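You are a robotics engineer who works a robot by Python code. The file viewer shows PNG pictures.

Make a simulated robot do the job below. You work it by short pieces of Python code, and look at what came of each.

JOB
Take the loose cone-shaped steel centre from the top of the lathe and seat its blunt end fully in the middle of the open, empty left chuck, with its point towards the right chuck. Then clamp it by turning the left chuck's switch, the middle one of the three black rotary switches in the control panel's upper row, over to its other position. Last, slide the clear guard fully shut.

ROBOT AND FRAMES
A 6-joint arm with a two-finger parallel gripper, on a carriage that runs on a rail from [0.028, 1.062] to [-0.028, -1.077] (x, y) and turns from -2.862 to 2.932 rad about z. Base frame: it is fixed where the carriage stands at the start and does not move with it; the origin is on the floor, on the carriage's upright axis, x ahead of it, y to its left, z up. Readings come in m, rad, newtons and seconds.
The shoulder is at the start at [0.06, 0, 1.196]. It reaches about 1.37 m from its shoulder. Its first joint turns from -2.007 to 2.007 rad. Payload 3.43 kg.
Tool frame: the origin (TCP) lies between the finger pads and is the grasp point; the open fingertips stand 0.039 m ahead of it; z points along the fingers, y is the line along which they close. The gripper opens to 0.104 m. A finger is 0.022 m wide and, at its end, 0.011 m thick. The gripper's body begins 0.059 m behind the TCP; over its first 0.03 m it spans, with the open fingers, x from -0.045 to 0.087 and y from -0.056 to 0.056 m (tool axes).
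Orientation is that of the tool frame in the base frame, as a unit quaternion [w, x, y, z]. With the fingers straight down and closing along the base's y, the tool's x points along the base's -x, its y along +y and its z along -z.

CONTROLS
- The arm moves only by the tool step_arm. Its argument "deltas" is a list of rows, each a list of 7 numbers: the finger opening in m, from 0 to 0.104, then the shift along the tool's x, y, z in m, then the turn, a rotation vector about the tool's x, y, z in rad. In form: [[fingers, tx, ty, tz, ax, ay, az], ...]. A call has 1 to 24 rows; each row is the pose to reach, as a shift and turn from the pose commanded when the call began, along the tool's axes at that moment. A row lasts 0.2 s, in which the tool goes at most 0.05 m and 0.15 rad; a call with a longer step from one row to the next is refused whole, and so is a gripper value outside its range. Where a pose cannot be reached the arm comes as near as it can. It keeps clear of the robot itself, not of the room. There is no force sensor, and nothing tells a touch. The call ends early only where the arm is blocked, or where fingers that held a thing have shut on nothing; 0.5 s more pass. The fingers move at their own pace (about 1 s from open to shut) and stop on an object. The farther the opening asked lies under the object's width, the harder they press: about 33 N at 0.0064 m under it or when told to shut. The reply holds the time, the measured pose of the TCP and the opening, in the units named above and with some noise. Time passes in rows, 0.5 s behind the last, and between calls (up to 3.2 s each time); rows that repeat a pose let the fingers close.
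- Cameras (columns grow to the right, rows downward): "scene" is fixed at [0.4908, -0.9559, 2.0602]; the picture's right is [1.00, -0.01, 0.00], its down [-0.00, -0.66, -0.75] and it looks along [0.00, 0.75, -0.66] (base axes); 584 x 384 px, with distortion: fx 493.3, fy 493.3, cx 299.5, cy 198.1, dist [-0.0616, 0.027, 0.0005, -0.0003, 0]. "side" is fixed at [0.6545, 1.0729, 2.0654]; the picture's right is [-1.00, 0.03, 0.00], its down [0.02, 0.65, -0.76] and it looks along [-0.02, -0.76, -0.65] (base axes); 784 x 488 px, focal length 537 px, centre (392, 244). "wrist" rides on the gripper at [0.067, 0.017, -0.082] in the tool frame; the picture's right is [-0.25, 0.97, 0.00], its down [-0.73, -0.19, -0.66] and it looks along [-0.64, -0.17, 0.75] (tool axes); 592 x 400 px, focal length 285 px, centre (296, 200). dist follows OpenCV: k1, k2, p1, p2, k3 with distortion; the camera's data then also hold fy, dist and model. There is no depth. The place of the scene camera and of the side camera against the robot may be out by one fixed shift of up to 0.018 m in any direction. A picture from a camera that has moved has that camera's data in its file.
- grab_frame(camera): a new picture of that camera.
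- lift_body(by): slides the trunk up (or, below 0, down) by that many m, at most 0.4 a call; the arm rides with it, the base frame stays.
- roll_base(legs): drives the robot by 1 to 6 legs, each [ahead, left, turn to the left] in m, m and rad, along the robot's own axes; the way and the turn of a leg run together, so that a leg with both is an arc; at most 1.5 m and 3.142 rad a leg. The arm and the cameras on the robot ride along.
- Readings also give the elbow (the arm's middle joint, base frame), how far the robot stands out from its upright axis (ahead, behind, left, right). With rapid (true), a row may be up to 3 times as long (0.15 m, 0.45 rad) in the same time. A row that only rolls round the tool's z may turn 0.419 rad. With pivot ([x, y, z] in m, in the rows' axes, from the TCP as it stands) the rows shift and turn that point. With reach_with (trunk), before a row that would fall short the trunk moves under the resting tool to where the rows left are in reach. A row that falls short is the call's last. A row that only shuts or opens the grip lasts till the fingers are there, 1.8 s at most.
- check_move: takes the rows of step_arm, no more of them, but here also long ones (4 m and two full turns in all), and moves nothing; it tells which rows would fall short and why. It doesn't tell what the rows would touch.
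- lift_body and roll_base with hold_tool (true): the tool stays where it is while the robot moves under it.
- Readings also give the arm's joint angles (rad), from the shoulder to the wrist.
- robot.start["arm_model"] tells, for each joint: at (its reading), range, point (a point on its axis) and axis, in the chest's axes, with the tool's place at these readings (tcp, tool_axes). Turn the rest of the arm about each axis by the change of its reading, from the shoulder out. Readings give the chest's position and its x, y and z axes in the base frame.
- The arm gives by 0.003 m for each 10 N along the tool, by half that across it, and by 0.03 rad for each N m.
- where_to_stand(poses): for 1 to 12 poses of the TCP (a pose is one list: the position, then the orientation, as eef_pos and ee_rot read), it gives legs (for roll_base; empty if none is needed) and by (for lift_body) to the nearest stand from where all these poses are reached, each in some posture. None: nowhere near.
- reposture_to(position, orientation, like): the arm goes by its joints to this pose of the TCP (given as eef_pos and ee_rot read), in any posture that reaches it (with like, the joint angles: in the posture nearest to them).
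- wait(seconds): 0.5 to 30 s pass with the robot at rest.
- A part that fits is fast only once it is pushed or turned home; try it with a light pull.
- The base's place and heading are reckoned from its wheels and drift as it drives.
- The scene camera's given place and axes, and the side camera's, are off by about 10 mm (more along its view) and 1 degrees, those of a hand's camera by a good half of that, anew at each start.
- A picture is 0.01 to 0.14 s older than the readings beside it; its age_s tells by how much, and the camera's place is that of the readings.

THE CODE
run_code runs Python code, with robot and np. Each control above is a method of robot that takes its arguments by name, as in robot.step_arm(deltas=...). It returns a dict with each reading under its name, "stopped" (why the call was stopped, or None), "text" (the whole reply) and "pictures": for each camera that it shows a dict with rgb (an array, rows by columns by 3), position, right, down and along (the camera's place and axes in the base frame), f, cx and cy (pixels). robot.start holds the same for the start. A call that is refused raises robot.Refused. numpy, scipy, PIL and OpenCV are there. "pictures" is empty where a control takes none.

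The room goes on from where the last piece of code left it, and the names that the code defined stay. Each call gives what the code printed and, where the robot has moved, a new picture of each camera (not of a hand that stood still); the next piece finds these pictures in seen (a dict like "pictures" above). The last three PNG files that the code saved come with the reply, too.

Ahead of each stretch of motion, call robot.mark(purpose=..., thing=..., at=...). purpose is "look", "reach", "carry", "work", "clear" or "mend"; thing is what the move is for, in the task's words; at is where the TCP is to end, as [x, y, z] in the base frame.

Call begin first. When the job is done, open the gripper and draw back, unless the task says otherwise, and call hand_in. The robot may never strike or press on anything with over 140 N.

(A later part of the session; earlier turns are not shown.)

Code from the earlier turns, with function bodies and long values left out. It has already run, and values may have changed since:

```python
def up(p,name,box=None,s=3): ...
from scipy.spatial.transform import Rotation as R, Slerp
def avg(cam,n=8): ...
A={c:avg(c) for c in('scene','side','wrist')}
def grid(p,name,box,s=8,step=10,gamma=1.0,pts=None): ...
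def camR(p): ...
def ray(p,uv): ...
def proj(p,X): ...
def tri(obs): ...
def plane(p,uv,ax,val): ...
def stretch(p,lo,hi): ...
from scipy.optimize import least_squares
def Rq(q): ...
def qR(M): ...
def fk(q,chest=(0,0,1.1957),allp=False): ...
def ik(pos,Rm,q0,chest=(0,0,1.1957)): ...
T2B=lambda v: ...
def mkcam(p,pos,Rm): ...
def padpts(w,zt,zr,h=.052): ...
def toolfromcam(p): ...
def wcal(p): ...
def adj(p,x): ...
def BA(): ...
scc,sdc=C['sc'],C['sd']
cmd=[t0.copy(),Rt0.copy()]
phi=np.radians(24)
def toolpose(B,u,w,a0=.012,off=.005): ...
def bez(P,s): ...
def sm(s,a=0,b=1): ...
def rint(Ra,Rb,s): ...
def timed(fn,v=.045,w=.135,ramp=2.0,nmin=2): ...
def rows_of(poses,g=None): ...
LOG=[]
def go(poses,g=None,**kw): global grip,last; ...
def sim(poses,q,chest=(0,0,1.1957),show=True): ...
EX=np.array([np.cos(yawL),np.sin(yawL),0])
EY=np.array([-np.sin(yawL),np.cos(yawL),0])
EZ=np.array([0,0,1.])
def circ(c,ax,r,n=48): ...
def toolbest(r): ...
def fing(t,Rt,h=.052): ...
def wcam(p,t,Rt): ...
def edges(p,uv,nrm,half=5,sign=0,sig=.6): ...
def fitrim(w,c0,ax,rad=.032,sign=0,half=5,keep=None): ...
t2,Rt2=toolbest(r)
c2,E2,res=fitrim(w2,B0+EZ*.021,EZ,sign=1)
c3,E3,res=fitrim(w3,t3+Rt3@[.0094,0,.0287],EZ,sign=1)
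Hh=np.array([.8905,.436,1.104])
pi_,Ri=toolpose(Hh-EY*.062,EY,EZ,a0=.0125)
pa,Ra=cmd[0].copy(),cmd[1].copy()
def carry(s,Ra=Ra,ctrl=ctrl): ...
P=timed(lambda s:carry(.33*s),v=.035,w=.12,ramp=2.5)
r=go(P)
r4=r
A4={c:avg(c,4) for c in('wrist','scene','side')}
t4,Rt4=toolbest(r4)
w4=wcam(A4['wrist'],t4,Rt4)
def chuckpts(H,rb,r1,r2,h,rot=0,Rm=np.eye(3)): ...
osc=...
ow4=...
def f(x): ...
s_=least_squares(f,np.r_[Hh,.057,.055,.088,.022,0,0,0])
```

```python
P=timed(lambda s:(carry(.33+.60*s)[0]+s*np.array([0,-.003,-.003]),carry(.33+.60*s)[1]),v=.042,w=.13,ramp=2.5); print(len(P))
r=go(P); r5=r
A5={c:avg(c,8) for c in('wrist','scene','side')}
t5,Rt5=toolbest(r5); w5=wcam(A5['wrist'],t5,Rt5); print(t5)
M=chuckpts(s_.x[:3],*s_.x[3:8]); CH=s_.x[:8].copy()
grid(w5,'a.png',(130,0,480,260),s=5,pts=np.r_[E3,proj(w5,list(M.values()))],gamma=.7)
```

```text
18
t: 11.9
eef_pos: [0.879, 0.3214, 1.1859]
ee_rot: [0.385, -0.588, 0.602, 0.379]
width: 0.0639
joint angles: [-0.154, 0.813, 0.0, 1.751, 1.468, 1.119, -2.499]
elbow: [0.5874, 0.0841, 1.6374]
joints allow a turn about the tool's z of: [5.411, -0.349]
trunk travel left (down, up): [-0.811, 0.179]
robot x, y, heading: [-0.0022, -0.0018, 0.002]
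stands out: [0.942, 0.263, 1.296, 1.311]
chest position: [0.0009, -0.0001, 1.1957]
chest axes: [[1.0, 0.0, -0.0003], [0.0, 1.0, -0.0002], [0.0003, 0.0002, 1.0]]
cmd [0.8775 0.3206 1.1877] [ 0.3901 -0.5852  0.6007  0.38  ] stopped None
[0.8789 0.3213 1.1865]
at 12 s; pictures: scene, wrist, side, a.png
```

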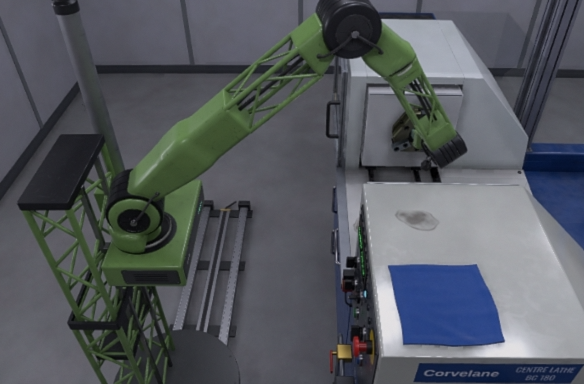

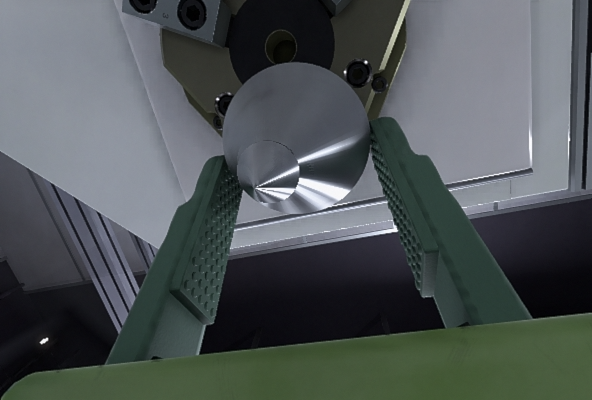

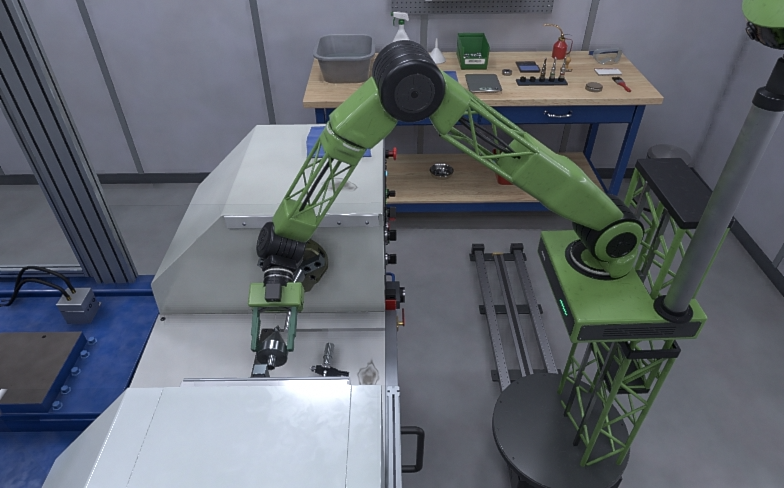

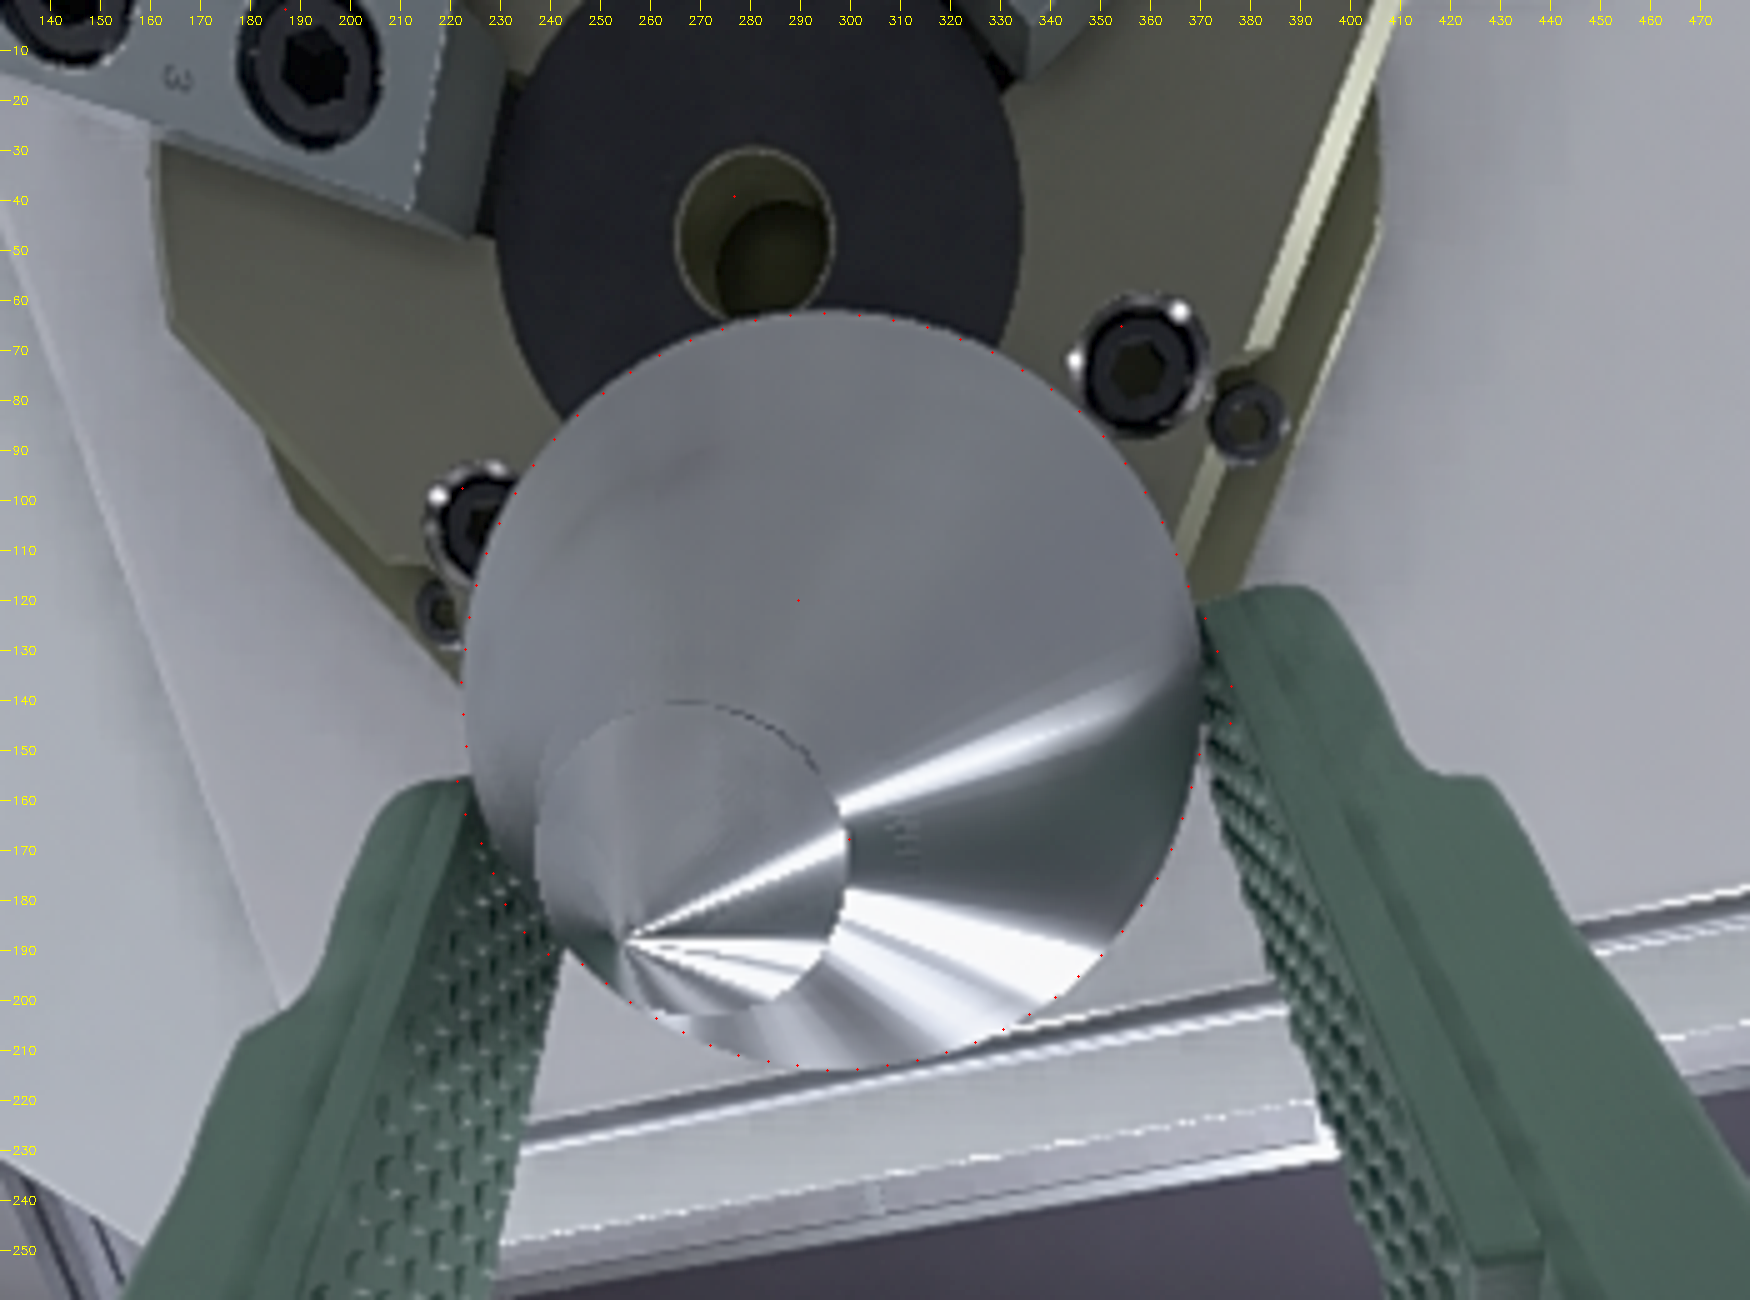

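```python
ow5=dict(hole=(281,47.6),b1=(357.8,73),b2=(226.5,105),r1=(192,13.3))
def f(x):
    M=chuckpts(x[:3],*x[3:8]); return np.concatenate([(proj(c,M[k])[0]+dd-uv)/.3 for c,o,dd in((scc,osc,x[8:10]),(w4,ow4,x[10:12]),(w5,ow5,0)) for k,uv in o.items()]+[x[8:12]/1.])
s_=least_squares(f,np.r_[CH,0,0,0,0]);print(s_.x,np.sqrt(np.diag(np.linalg.inv(s_.jac.T@s_.jac))),s_.cost); CH=s_.x[:8].copy(); H=CH[:3]
def onpl(w,uv,c,n): o,d=ray(w,uv); return o+d*((c-o)@n)/(d@n)
def loc(X,H=H): return np.array([(X-H)@EX,(X-H)@EY,(X-H)@EZ])
for n,uv,h in [('holeL',(265.6,47.6),0),('holeR',(296.3,47.6),0),('holeB',(281,29.8),0),('seatL',(229,44),0),('seatR',(334.7,44),0),('jawR top',(212.3,42),.0225),('jawR base',(224.5,48),0),('jawL base',(336,17),0)]:
    print(n,loc(onpl(w5,uv,H-EY*h,EY)))
# centre in the hand
wt=wcam(A5['wrist'],np.zeros(3),np.eye(3))
uT=np.array([-np.sin(phi),0,np.cos(phi)])
cT,E5,res=fitrim(wt,np.array([.0092,-.0003,.0286]),uT,half=3); print(cT,(abs(res)<2).sum())
def axisT(wt,cT,tipuv,L=.0675):
    o,d=ray(wt,tipuv); b=(cT-o)@d; t=b-np.sqrt(b*b-(cT-o)@(cT-o)+L*L); u=cT-(o+d*t); return u/np.linalg.norm(u)
print('now',axisT(wt,cT,(254.7,188)),'nominal',uT)
print('standing',axisT(wt,Rt2.T@(c2-t2),(250,184)),'true',Rt2.T@-EZ)
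print('orientation err',R.from_matrix(Rt5@cmd[1].T).as_rotvec(),R.from_matrix(Rq(r5['ee_rot'])@cmd[1].T).as_rotvec(),R.from_matrix(toolfromcam(A5['wrist'])[1]@cmd[1].T).as_rotvec())
c=t5+Rt5@cT;u=Rt5@uT
mod=np.r_[circ(c,u,.032),circ(c+u*.022,u,.032),circ(c+u*.045,u,.009,16),[c-u*.0675],fing(t5,Rt5,.032)]
grid(A5['side'],'a.png',(235,300,315,380),s=12,pts=proj(sdc,mod),gamma=.7)
grid(A5['side'],'b.png',(235,200,345,320),s=8,gamma=.6)
```

```text
[ 0.8878  0.4331  1.1079  0.0551  0.0533  0.0854  0.0219 -0.0205  0.337   0.3678 -1.8966 -0.641 ] [0.0002 0.0011 0.0003 0.0003 0.0003 0.0003 0.0004 0.0017 0.102  0.1414 0.2751 0.1079] 15.540267498309452
holeL [ 0.0101 -0.     -0.0028]
holeR [-0.0103 -0.      0.0026]
holeB [-0.0029 -0.     -0.0104]
seatL [ 0.0343 -0.     -0.0115]
seatR [-0.0358  0.      0.0071]
jawR top [ 0.0383 -0.0225 -0.0089]
jawR base [ 0.0382  0.     -0.01  ]
jawL base [-0.0397  0.     -0.0081]
[ 0.0094 -0.0003  0.0284] 54
now [-0.3914  0.0174  0.9201] nominal [-0.4067  0.      0.9135]
standing [-0.4011  0.0094  0.916 ] true [-0.4119  0.0019  0.9112]
orientation err [-0.0103  0.003   0.0024] [-0.0104  0.0038  0.005 ] [-0.0102  0.0025 -0.0023]
at 12 s; pictures: a.png, b.png
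```

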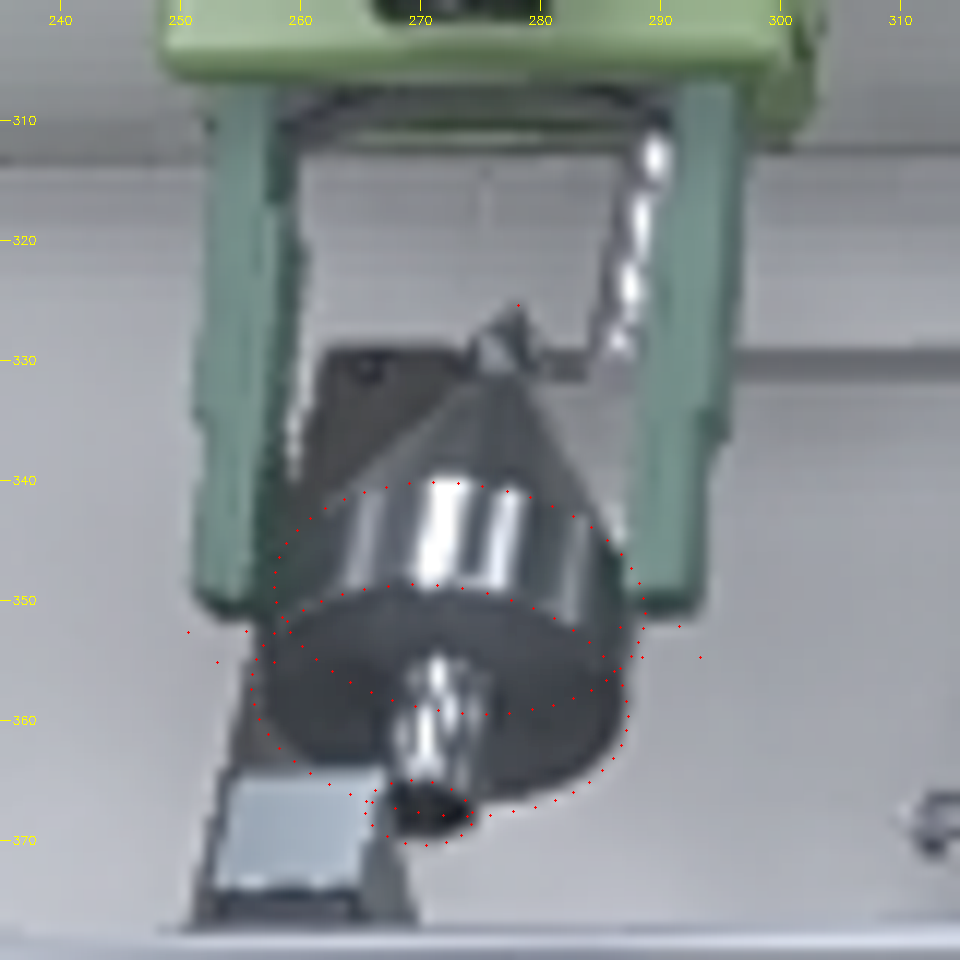

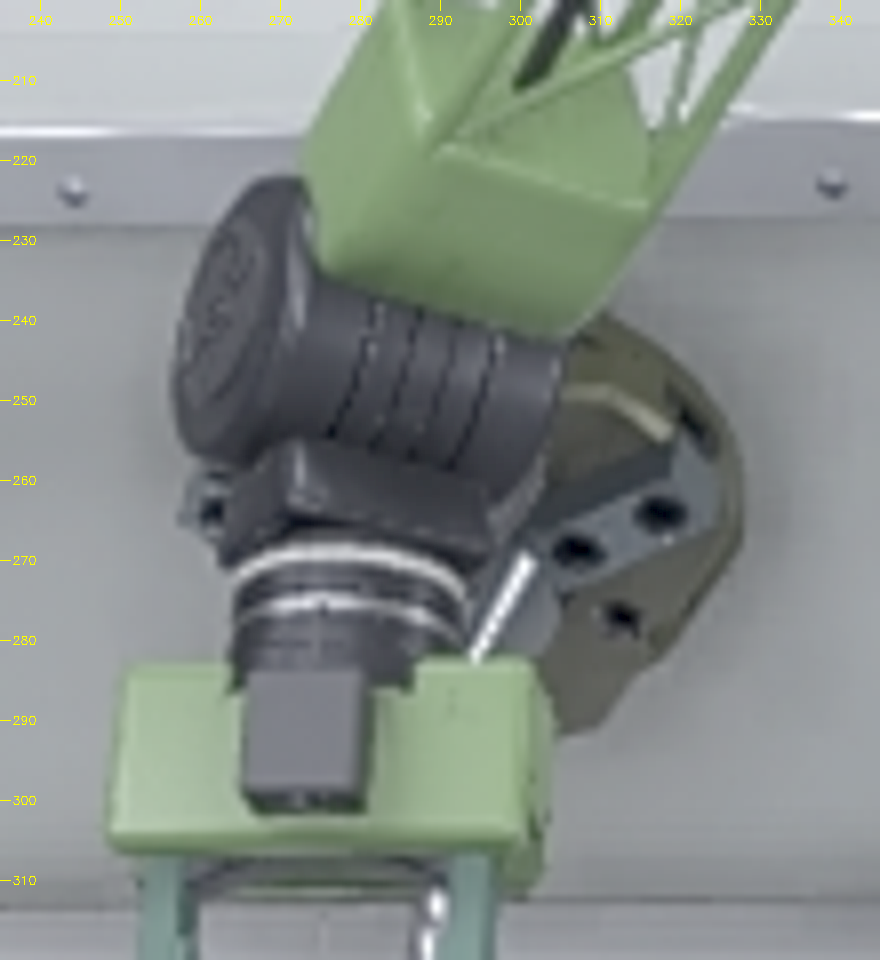

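```python
for nm,h,uvs in[('104',.052,[(191,156),(413.3,102.5)]),('80',.04,[(211.3,155),(387,113)]),('64',.032,[(224,155),(369,121)])]:
    print(nm,plane(wt,uvs[0],1,-h),plane(wt,uvs[1],1,h),plane(wt,uvs[0],0,.0103),plane(wt,uvs[1],0,.0103))
uH=np.array([-.402,.008,.9155]);uH/=np.linalg.norm(uH); stubT=cT+uH*.045
def desired(stubpos):
    yv=np.array([0,1.,0]);yv-=uH*(yv@uH);yv/=np.linalg.norm(yv)
    Ft=np.array([uH,yv,np.cross(uH,yv)]).T; Fb=np.array([EY,-EX,np.cross(EY,-EX)]).T
    Rd=Fb@Ft.T; return stubpos-Rd@stubT,Rd
dP=cmd[0]-t5; dR=cmd[1]@Rt5.T
pd,Rd=desired(H-EY*.008); pn,Rn=pd+dP,dR@Rd
pa,Ra=cmd[0].copy(),cmd[1].copy()
P=timed(lambda s:(bez([pa,pa+[.004,.002,-.035],pn-EY*.025,pn],s),rint(Ra,Rn,sm(s,0,.7))),v=.018)
for p,Rm in P: print(loc(p-dP+dR.T@Rm@stubT))
r=go(P); r6=r
A6={c:avg(c,8) for c in('wrist',)}
t6,Rt6=toolbest(r6); w6=wcam(A6['wrist'],t6,Rt6); print(t6,loc(t6+Rt6@stubT),Rt6@uH)
M=chuckpts(CH[:3],*CH[3:8])
print({k:proj(w6,v)[0].round(1) for k,v in M.items()})
grid(w6,'a.png',(130,0,480,320),s=5,pts=np.r_[E3,proj(w6,list(M.values()))],gamma=.7)
```

```text
104 [ 0.0104 -0.052   0.0382] [0.0104 0.052  0.0382] [ 0.0103 -0.0521  0.0385] [0.0103 0.052  0.0383]
80 [ 0.0107 -0.04    0.0337] [0.0109 0.04   0.0335] [ 0.0103 -0.0404  0.0346] [0.0103 0.0402 0.0346]
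64 [ 0.012  -0.032   0.0286] [0.0107 0.032  0.0306] [ 0.0103 -0.0334  0.0317] [0.0103 0.0321 0.0314]
[-0.0058 -0.0449  0.0537]
[-0.0045 -0.0436  0.0423]
[-0.0028 -0.0402  0.0277]
[-0.0012 -0.0339  0.014 ]
[-0.0003 -0.0228  0.0036]
[-0.     -0.0118  0.0002]
[ 0.    -0.008 -0.   ]
t: 13.7
eef_pos: [0.8852, 0.3585, 1.1268]
ee_rot: [0.396, -0.582, 0.6, 0.38]
width: 0.0639
joint angles: [-0.195, 0.895, 0.0, 1.735, 1.559, 1.103, -2.583]
elbow: [0.6171, 0.1067, 1.5913]
joints allow a turn about the tool's z of: [5.585, -0.349]
trunk travel left (down, up): [-0.811, 0.179]
robot x, y, heading: [-0.0022, -0.0018, 0.002]
stands out: [0.945, 0.263, 1.296, 1.311]
chest position: [0.001, -0.0002, 1.1957]
chest axes: [[1.0, -0.0001, -0.0004], [0.0001, 1.0, -0.0001], [0.0004, 0.0001, 1.0]]
cmd [0.884  0.3573 1.1291] [ 0.3976 -0.5796  0.6002  0.3817] stopped None
[0.8855 0.3581 1.127 ] [ 0.0002 -0.0078 -0.0006] [0.0272 0.9996 0.0043]
{'hole': array([305.2, 134.3]), 'b1': array([391.5, 163.7]), 'b2': array([243.1, 190.8]), 'b3': array([285.2,  34. ]), 't1': array([320.5, 228.8]), 't2': array([330.1, 275.9]), 'l1': array([384.5,  63.1]), 'l2': array([443.9,   9.1]), 'r1': array([207.5, 106. ]), 'r2': array([150.7,  86.6])}
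at 14 s; pictures: scene, wrist, side, a.png
```

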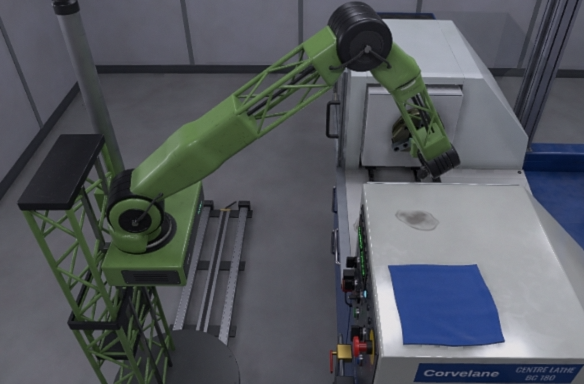

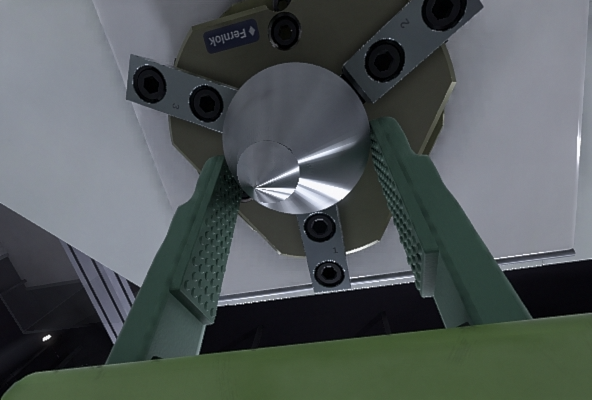

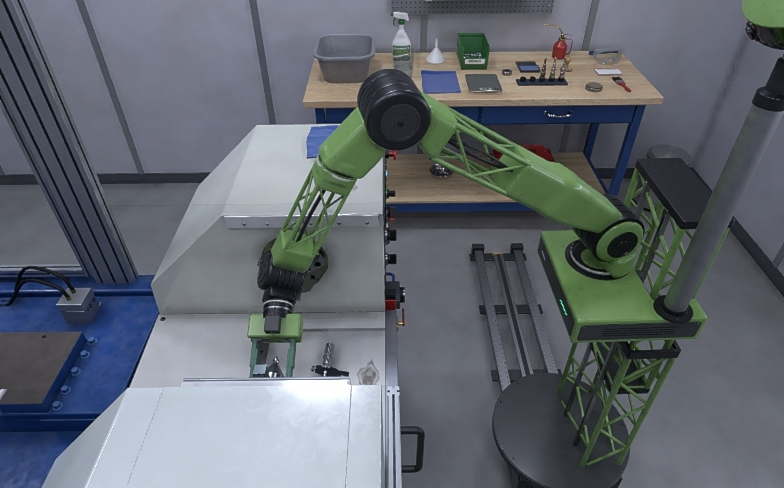

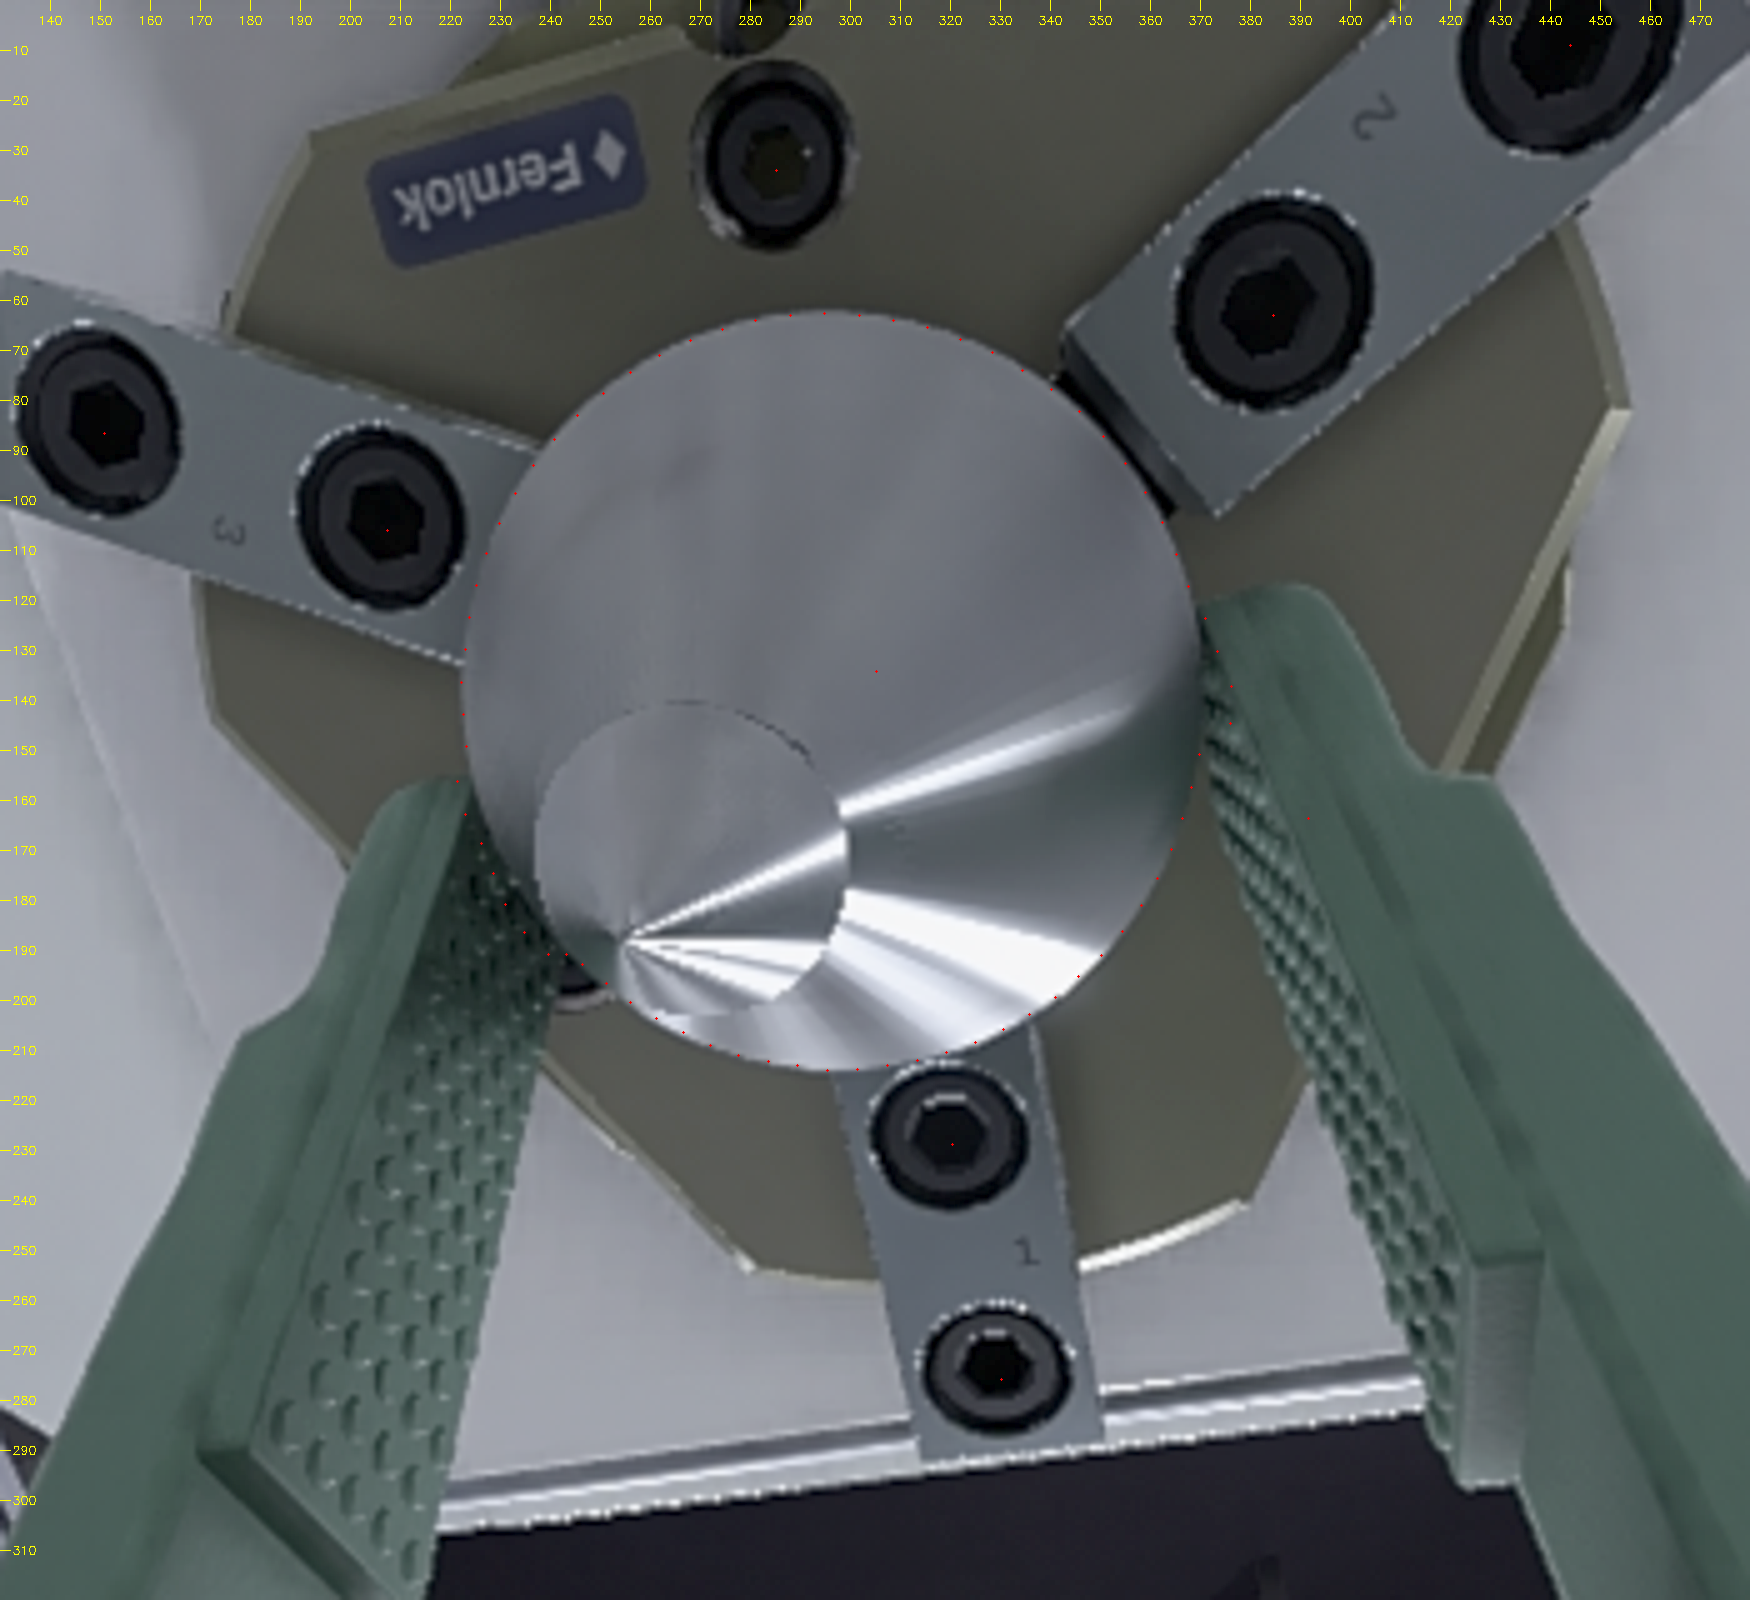

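```python
ow6=dict(t1=(319.8,227.1),t2=(329.2,273.4),l1=(383.9,61.2),l2=(442.2,9.2),r1=(207.2,103.7),r2=(151.3,84.7),b3=(285.2,31.9))
def pnp(w,o,free=True):
    def f(x):
        M=chuckpts(x[:3],CH[3],CH[4]+x[6],CH[5],CH[6],CH[7],R.from_rotvec(x[3:6]).as_matrix())
        return np.concatenate([(proj(w,M[k])[0]-uv)/.3 for k,uv in o.items()]+[x[3:6]/.01,x[6:]/.0005])
    s=least_squares(f,np.r_[CH[:3],0,0,0,0]); return s.x,s.cost
x6,cst=pnp(w6,ow6); print(x6,cst); H6=x6[:3]
e=loc(t6+Rt6@stubT,H6); print('stub rel hole',e)
assert abs(e[0])<.002 and abs(e[2])<.002
pa,Ra=cmd[0].copy(),cmd[1].copy(); cor=-EX*e[0]-EZ*e[2]
robot.mark(purpose='work',thing='seat the centre in the left chuck',at=[float(v) for v in t6+cor+EY*(.023-e[1])])
D=.023-e[1]+.003
P=[(pa+cor+EY*d,Ra) for d in np.array([.06,.18,.32,.48,.64,.8,.92,1])*D]
r=go(P); r7=r
A7={c:avg(c,8) for c in('wrist',)}
t7,Rt7=toolbest(r7); w7=wcam(A7['wrist'],t7,Rt7); print(t7,loc(t7+Rt7@stubT,H6),Rt7@uH,'cmd-act',cmd[0]-t7,dP)
M=chuckpts(H6,*CH[3:8])
print({k:proj(w7,v)[0].round(1) for k,v in M.items()})
grid(w7,'a.png',(90,0,480,340),s=4,pts=np.r_[E3,proj(w7,list(M.values()))],gamma=.7)
```

```text
[ 0.8881  0.4346  1.1069 -0.0025  0.0038 -0.0042  0.0004] 7.770286268517894
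stub rel hole [-0.     -0.0093  0.0003]
t: 15.8
eef_pos: [0.8872, 0.3753, 1.1311]
ee_rot: [0.391, -0.584, 0.604, 0.376]
width: 0.0639
joint angles: [-0.22, 0.894, 0.0, 1.714, 1.555, 1.08, -2.552]
elbow: [0.6112, 0.1217, 1.5928]
joints allow a turn about the tool's z of: [5.585, -0.349]
trunk travel left (down, up): [-0.811, 0.179]
robot x, y, heading: [-0.0022, -0.0019, 0.002]
stands out: [0.948, 0.263, 1.296, 1.31]
chest position: [-0.0002, -0.0022, 1.1958]
chest axes: [[1.0, -0.0007, -0.0002], [0.0007, 1.0, 0.0015], [0.0002, -0.0015, 1.0]]
cmd [0.8849 0.3926 1.1288] [ 0.3976 -0.5796  0.6002  0.3817] stopped None
[0.8869 0.3762 1.1308] [0.0007 0.0085 0.003 ] [ 0.0248  0.9996 -0.0114] cmd-act [-0.002   0.0164 -0.002 ] [-0.0015 -0.0006  0.0012]
{'hole': array([302.3, 129.9]), 'b1': array([397.9, 162.4]), 'b2': array([234.3, 192.7]), 'b3': array([279.6,  18. ]), 't1': array([319.2, 234.7]), 't2': array([330. , 287.1]), 'l1': array([391.1,  46.8]), 'l2': array([459.3, -16.2]), 'r1': array([192.3,  97. ]), 'r2': array([129.1,  75.5])}
at 16 s; pictures: scene, wrist, side, a.png
```

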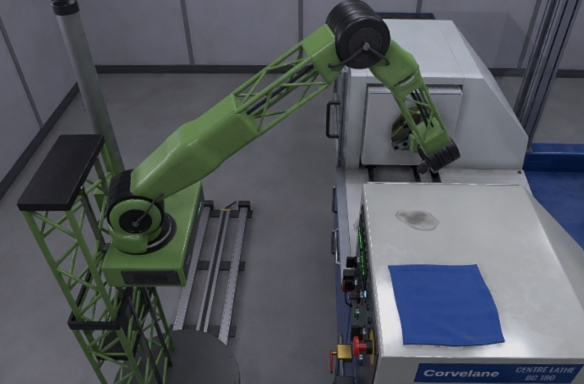

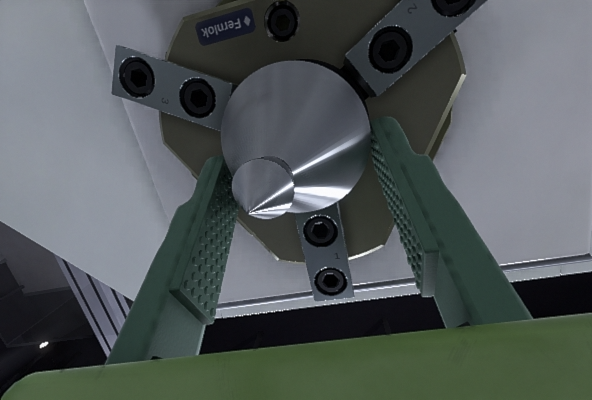

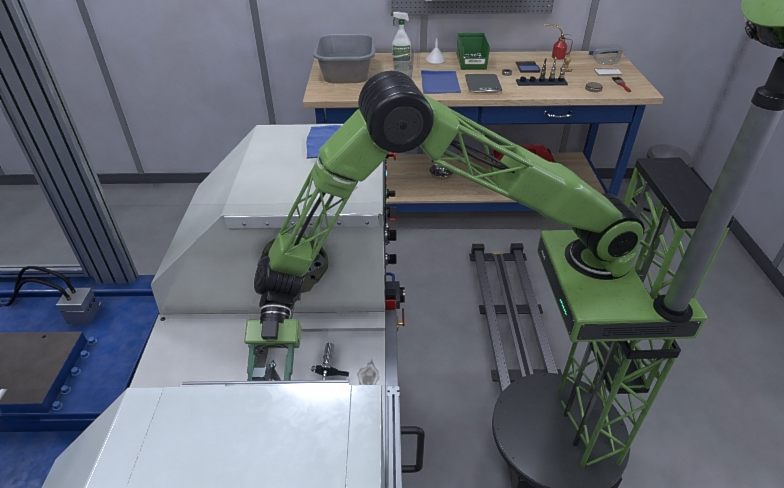

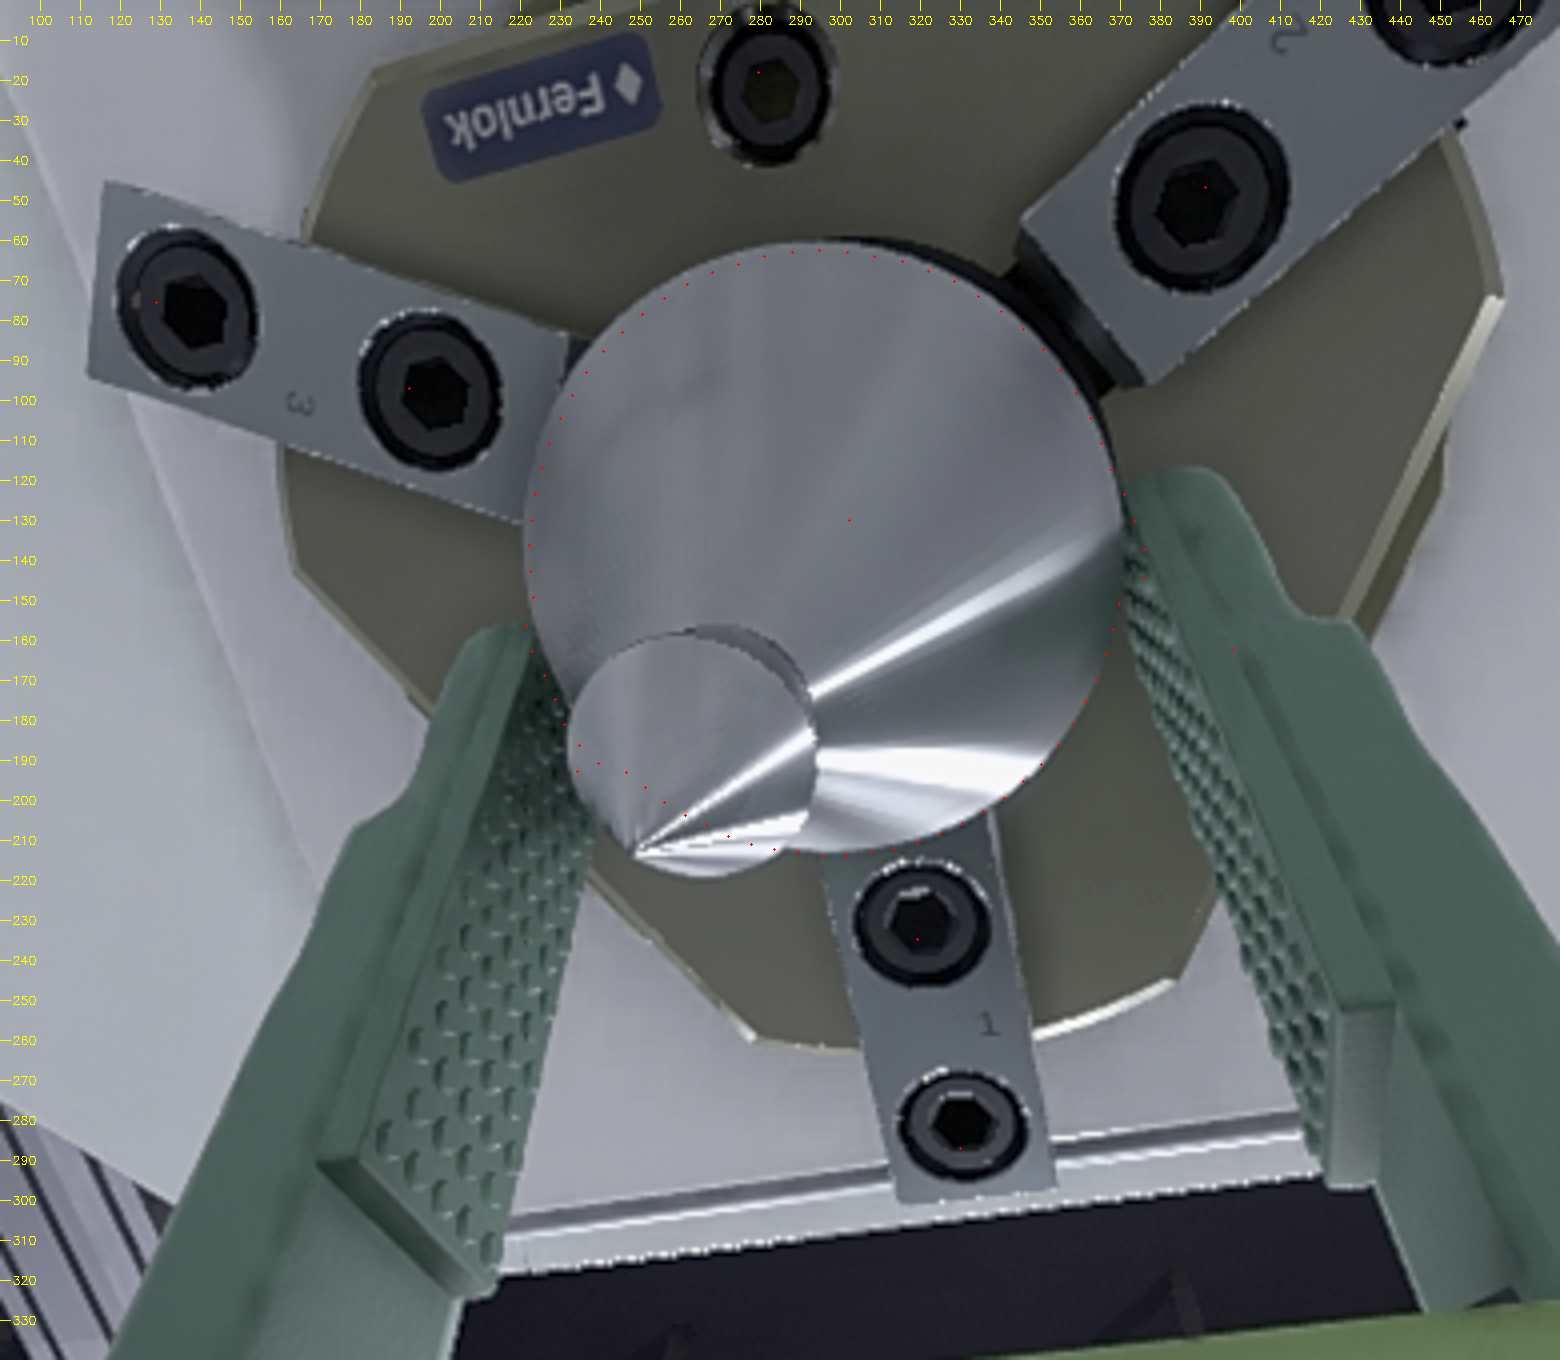

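```python
A7.update({c:avg(c,8) for c in('wrist','scene','side')}); w7=wcam(A7['wrist'],t7,Rt7)
ow7=dict(t1=(320.5,231),t2=(330.7,281.2),l1=(390.5,49.3),r1=(197.5,97.8),r2=(136.7,77),b3=(282.2,22.3))
x7,cst=pnp(w7,ow7);print(x7,cst,'moved',loc(x7[:3],H6))
wt=wcam(A7['wrist'],np.zeros(3),np.eye(3))
u7=uH.copy();c7=cT.copy()
for i in range(3):
    c7,E7,res=fitrim(wt,c7,u7,half=4); u7=axisT(wt,c7,(248.5,213),L=.0665)
print(c7,u7,(abs(res)<2).sum(),'before',cT,axisT(wt,cT,(254.7,188),L=.0665))
print('stub',loc(t7+Rt7@(c7+u7*.045),x7[:3]),'collar top',loc(t7+Rt7@c7,x7[:3]),Rt7@u7)
im=np.r_[A['side']['rgb'][340:410,170:370],A5['side']['rgb'][340:410,170:370],A7['side']['rgb'][340:410,170:370]]
up(im,'a.png',s=6)
im=np.concatenate([A['scene']['rgb'][70:185,350:480],A7['scene']['rgb'][70:185,350:480]],1)
up(im,'b.png',s=7)
```

```text
[ 0.888   0.4405  1.1072 -0.0021  0.0004 -0.0104  0.0005] 3.856875834472423 moved [-0.0002  0.0059  0.0003]
[ 0.0103 -0.0004  0.0265] [-0.3214  0.0541  0.9454] 55 before [ 0.0094 -0.0003  0.0284] [-0.3882  0.0225  0.9213]
stub [-0.0009  0.0003 -0.0011] collar top [ 0.0012 -0.0445  0.0032] [-0.0213  0.995  -0.0973]
at 16 s; pictures: a.png, b.png
```

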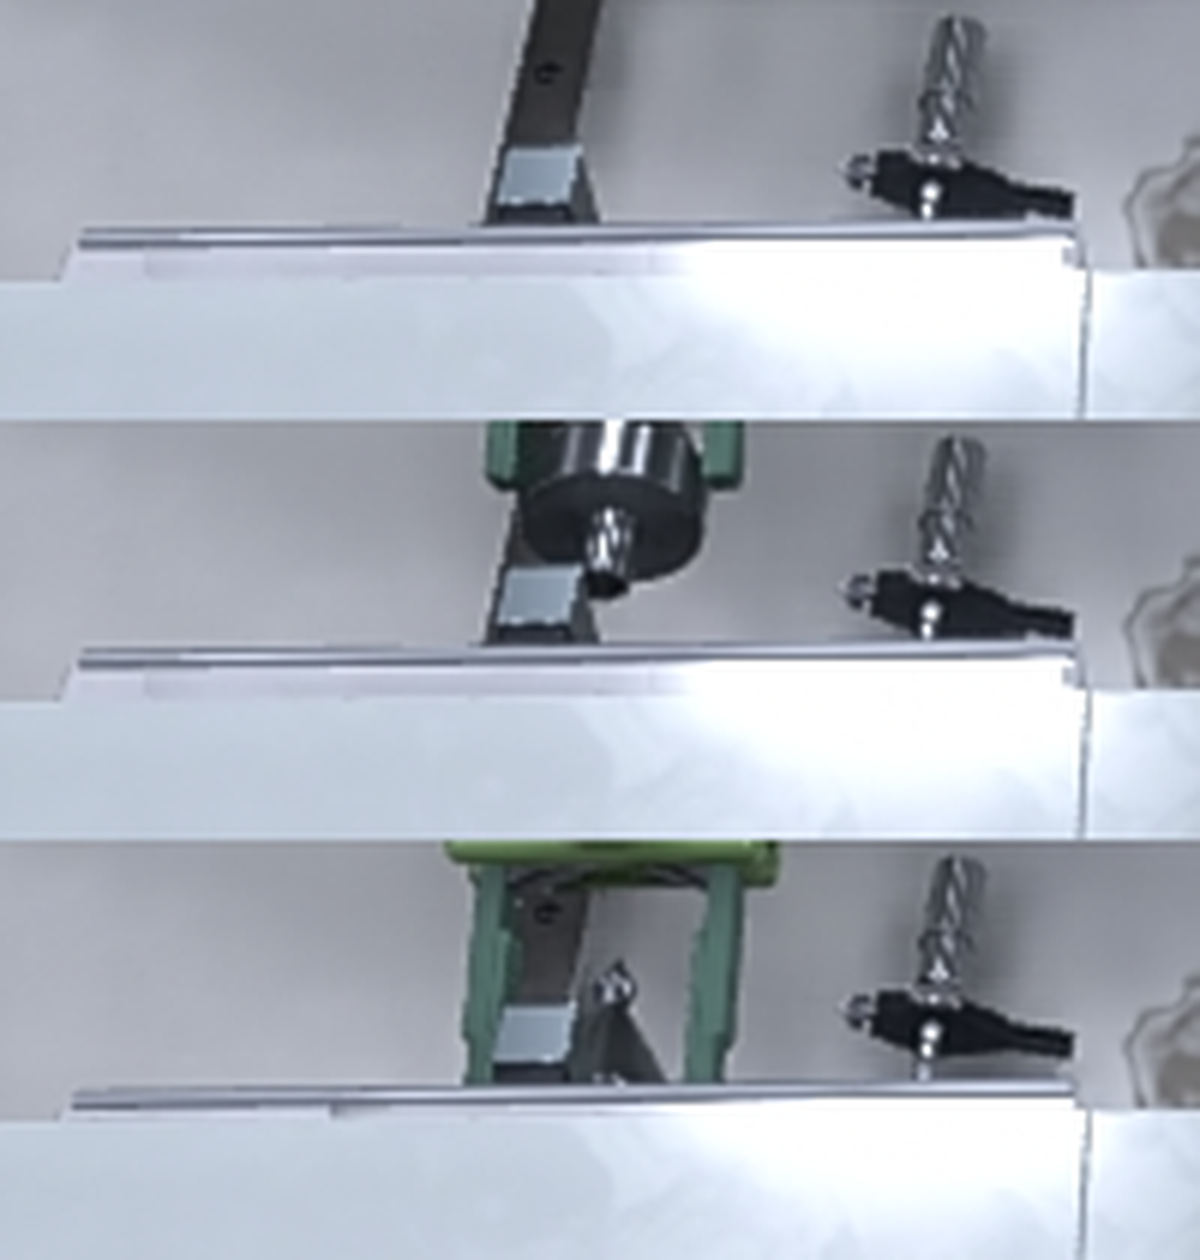

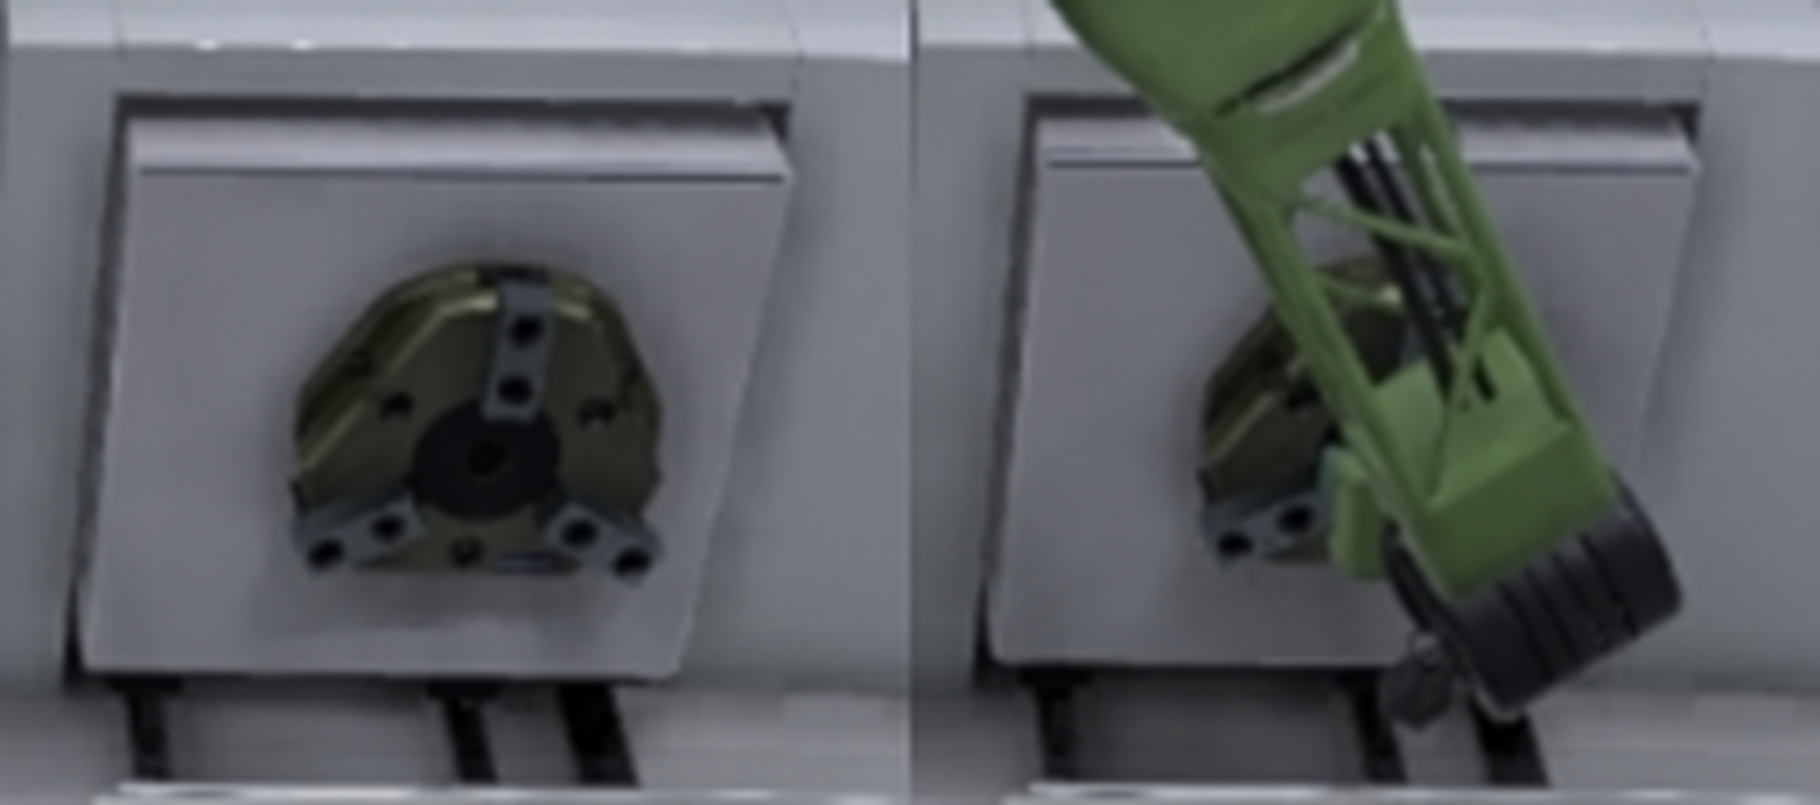

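```python
LT=.069
cT=c7.copy(); uH=axisT(wt,c7,(248.5,213),L=LT); stubT=cT+uH*.045; print(uH,loc(t7+Rt7@stubT,x7[:3]))
dP=LOG[-2][0]-t6; dR=LOG[-2][1]@Rt6.T
uH=uH*np.array([1,.6,1]);uH/=np.linalg.norm(uH); stubT=cT+uH*.045
pd,Rd=desired(H6-EY*.004); pn,Rn=pd+dP,dR@Rd
robot.mark(purpose='mend',thing='cone-shaped steel centre, caught at the mouth of the left chuck',at=[float(v) for v in pd])
pa,Ra=cmd[0].copy(),cmd[1].copy()
P=timed(lambda s:(pa+(pn-pa)*s,rint(Ra,Rn,sm(s,.4,1))),v=.01,w=.04,ramp=1.5)
r=go(P); r8=r
A8={c:avg(c,12) for c in('wrist','side')}
t8,Rt8=toolbest(r8); w8=wcam(A8['wrist'],t8,Rt8); print(t8,loc(t8+Rt8@stubT,H6),Rt8@uH,'cmd-act',cmd[0]-t8,dP)
M=chuckpts(H6,*CH[3:8])
grid(w8,'a.png',(110,0,480,320),s=5,pts=np.r_[E7,proj(w8,list(M.values()))],gamma=.7)
im=np.r_[A['side']['rgb'][340:410,170:370],A8['side']['rgb'][340:410,170:370]]
up(im,'b.png',s=6)
```

```text
[-0.3356  0.0381  0.9412] [-0.0002  0.0004 -0.0005]
t: 17.7
eef_pos: [0.8848, 0.3632, 1.1268]
ee_rot: [0.417, -0.564, 0.591, 0.398]
width: 0.0639
joint angles: [-0.195, 0.909, 0.0, 1.742, 1.618, 1.157, -2.62]
elbow: [0.6212, 0.1101, 1.5824]
joints allow a turn about the tool's z of: [5.585, -0.349]
trunk travel left (down, up): [-0.811, 0.179]
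robot x, y, heading: [-0.0022, -0.0018, 0.002]
stands out: [0.94, 0.263, 1.296, 1.311]
chest position: [-0.0002, 0.0002, 1.1961]
chest axes: [[1.0, 0.0, -0.0003], [0.0, 1.0, -0.0002], [0.0003, 0.0002, 1.0]]
cmd [0.8838 0.3634 1.1277] [ 0.4189 -0.5616  0.5914  0.3993] stopped None
[0.8845 0.3631 1.1275] [-0.0008 -0.005   0.002 ] [0.0249 0.9997 0.0013] cmd-act [-0.0007  0.0002  0.0002] [-0.0015 -0.0008  0.0021]
at 18 s; pictures: scene, wrist, side, a.png, b.png
```

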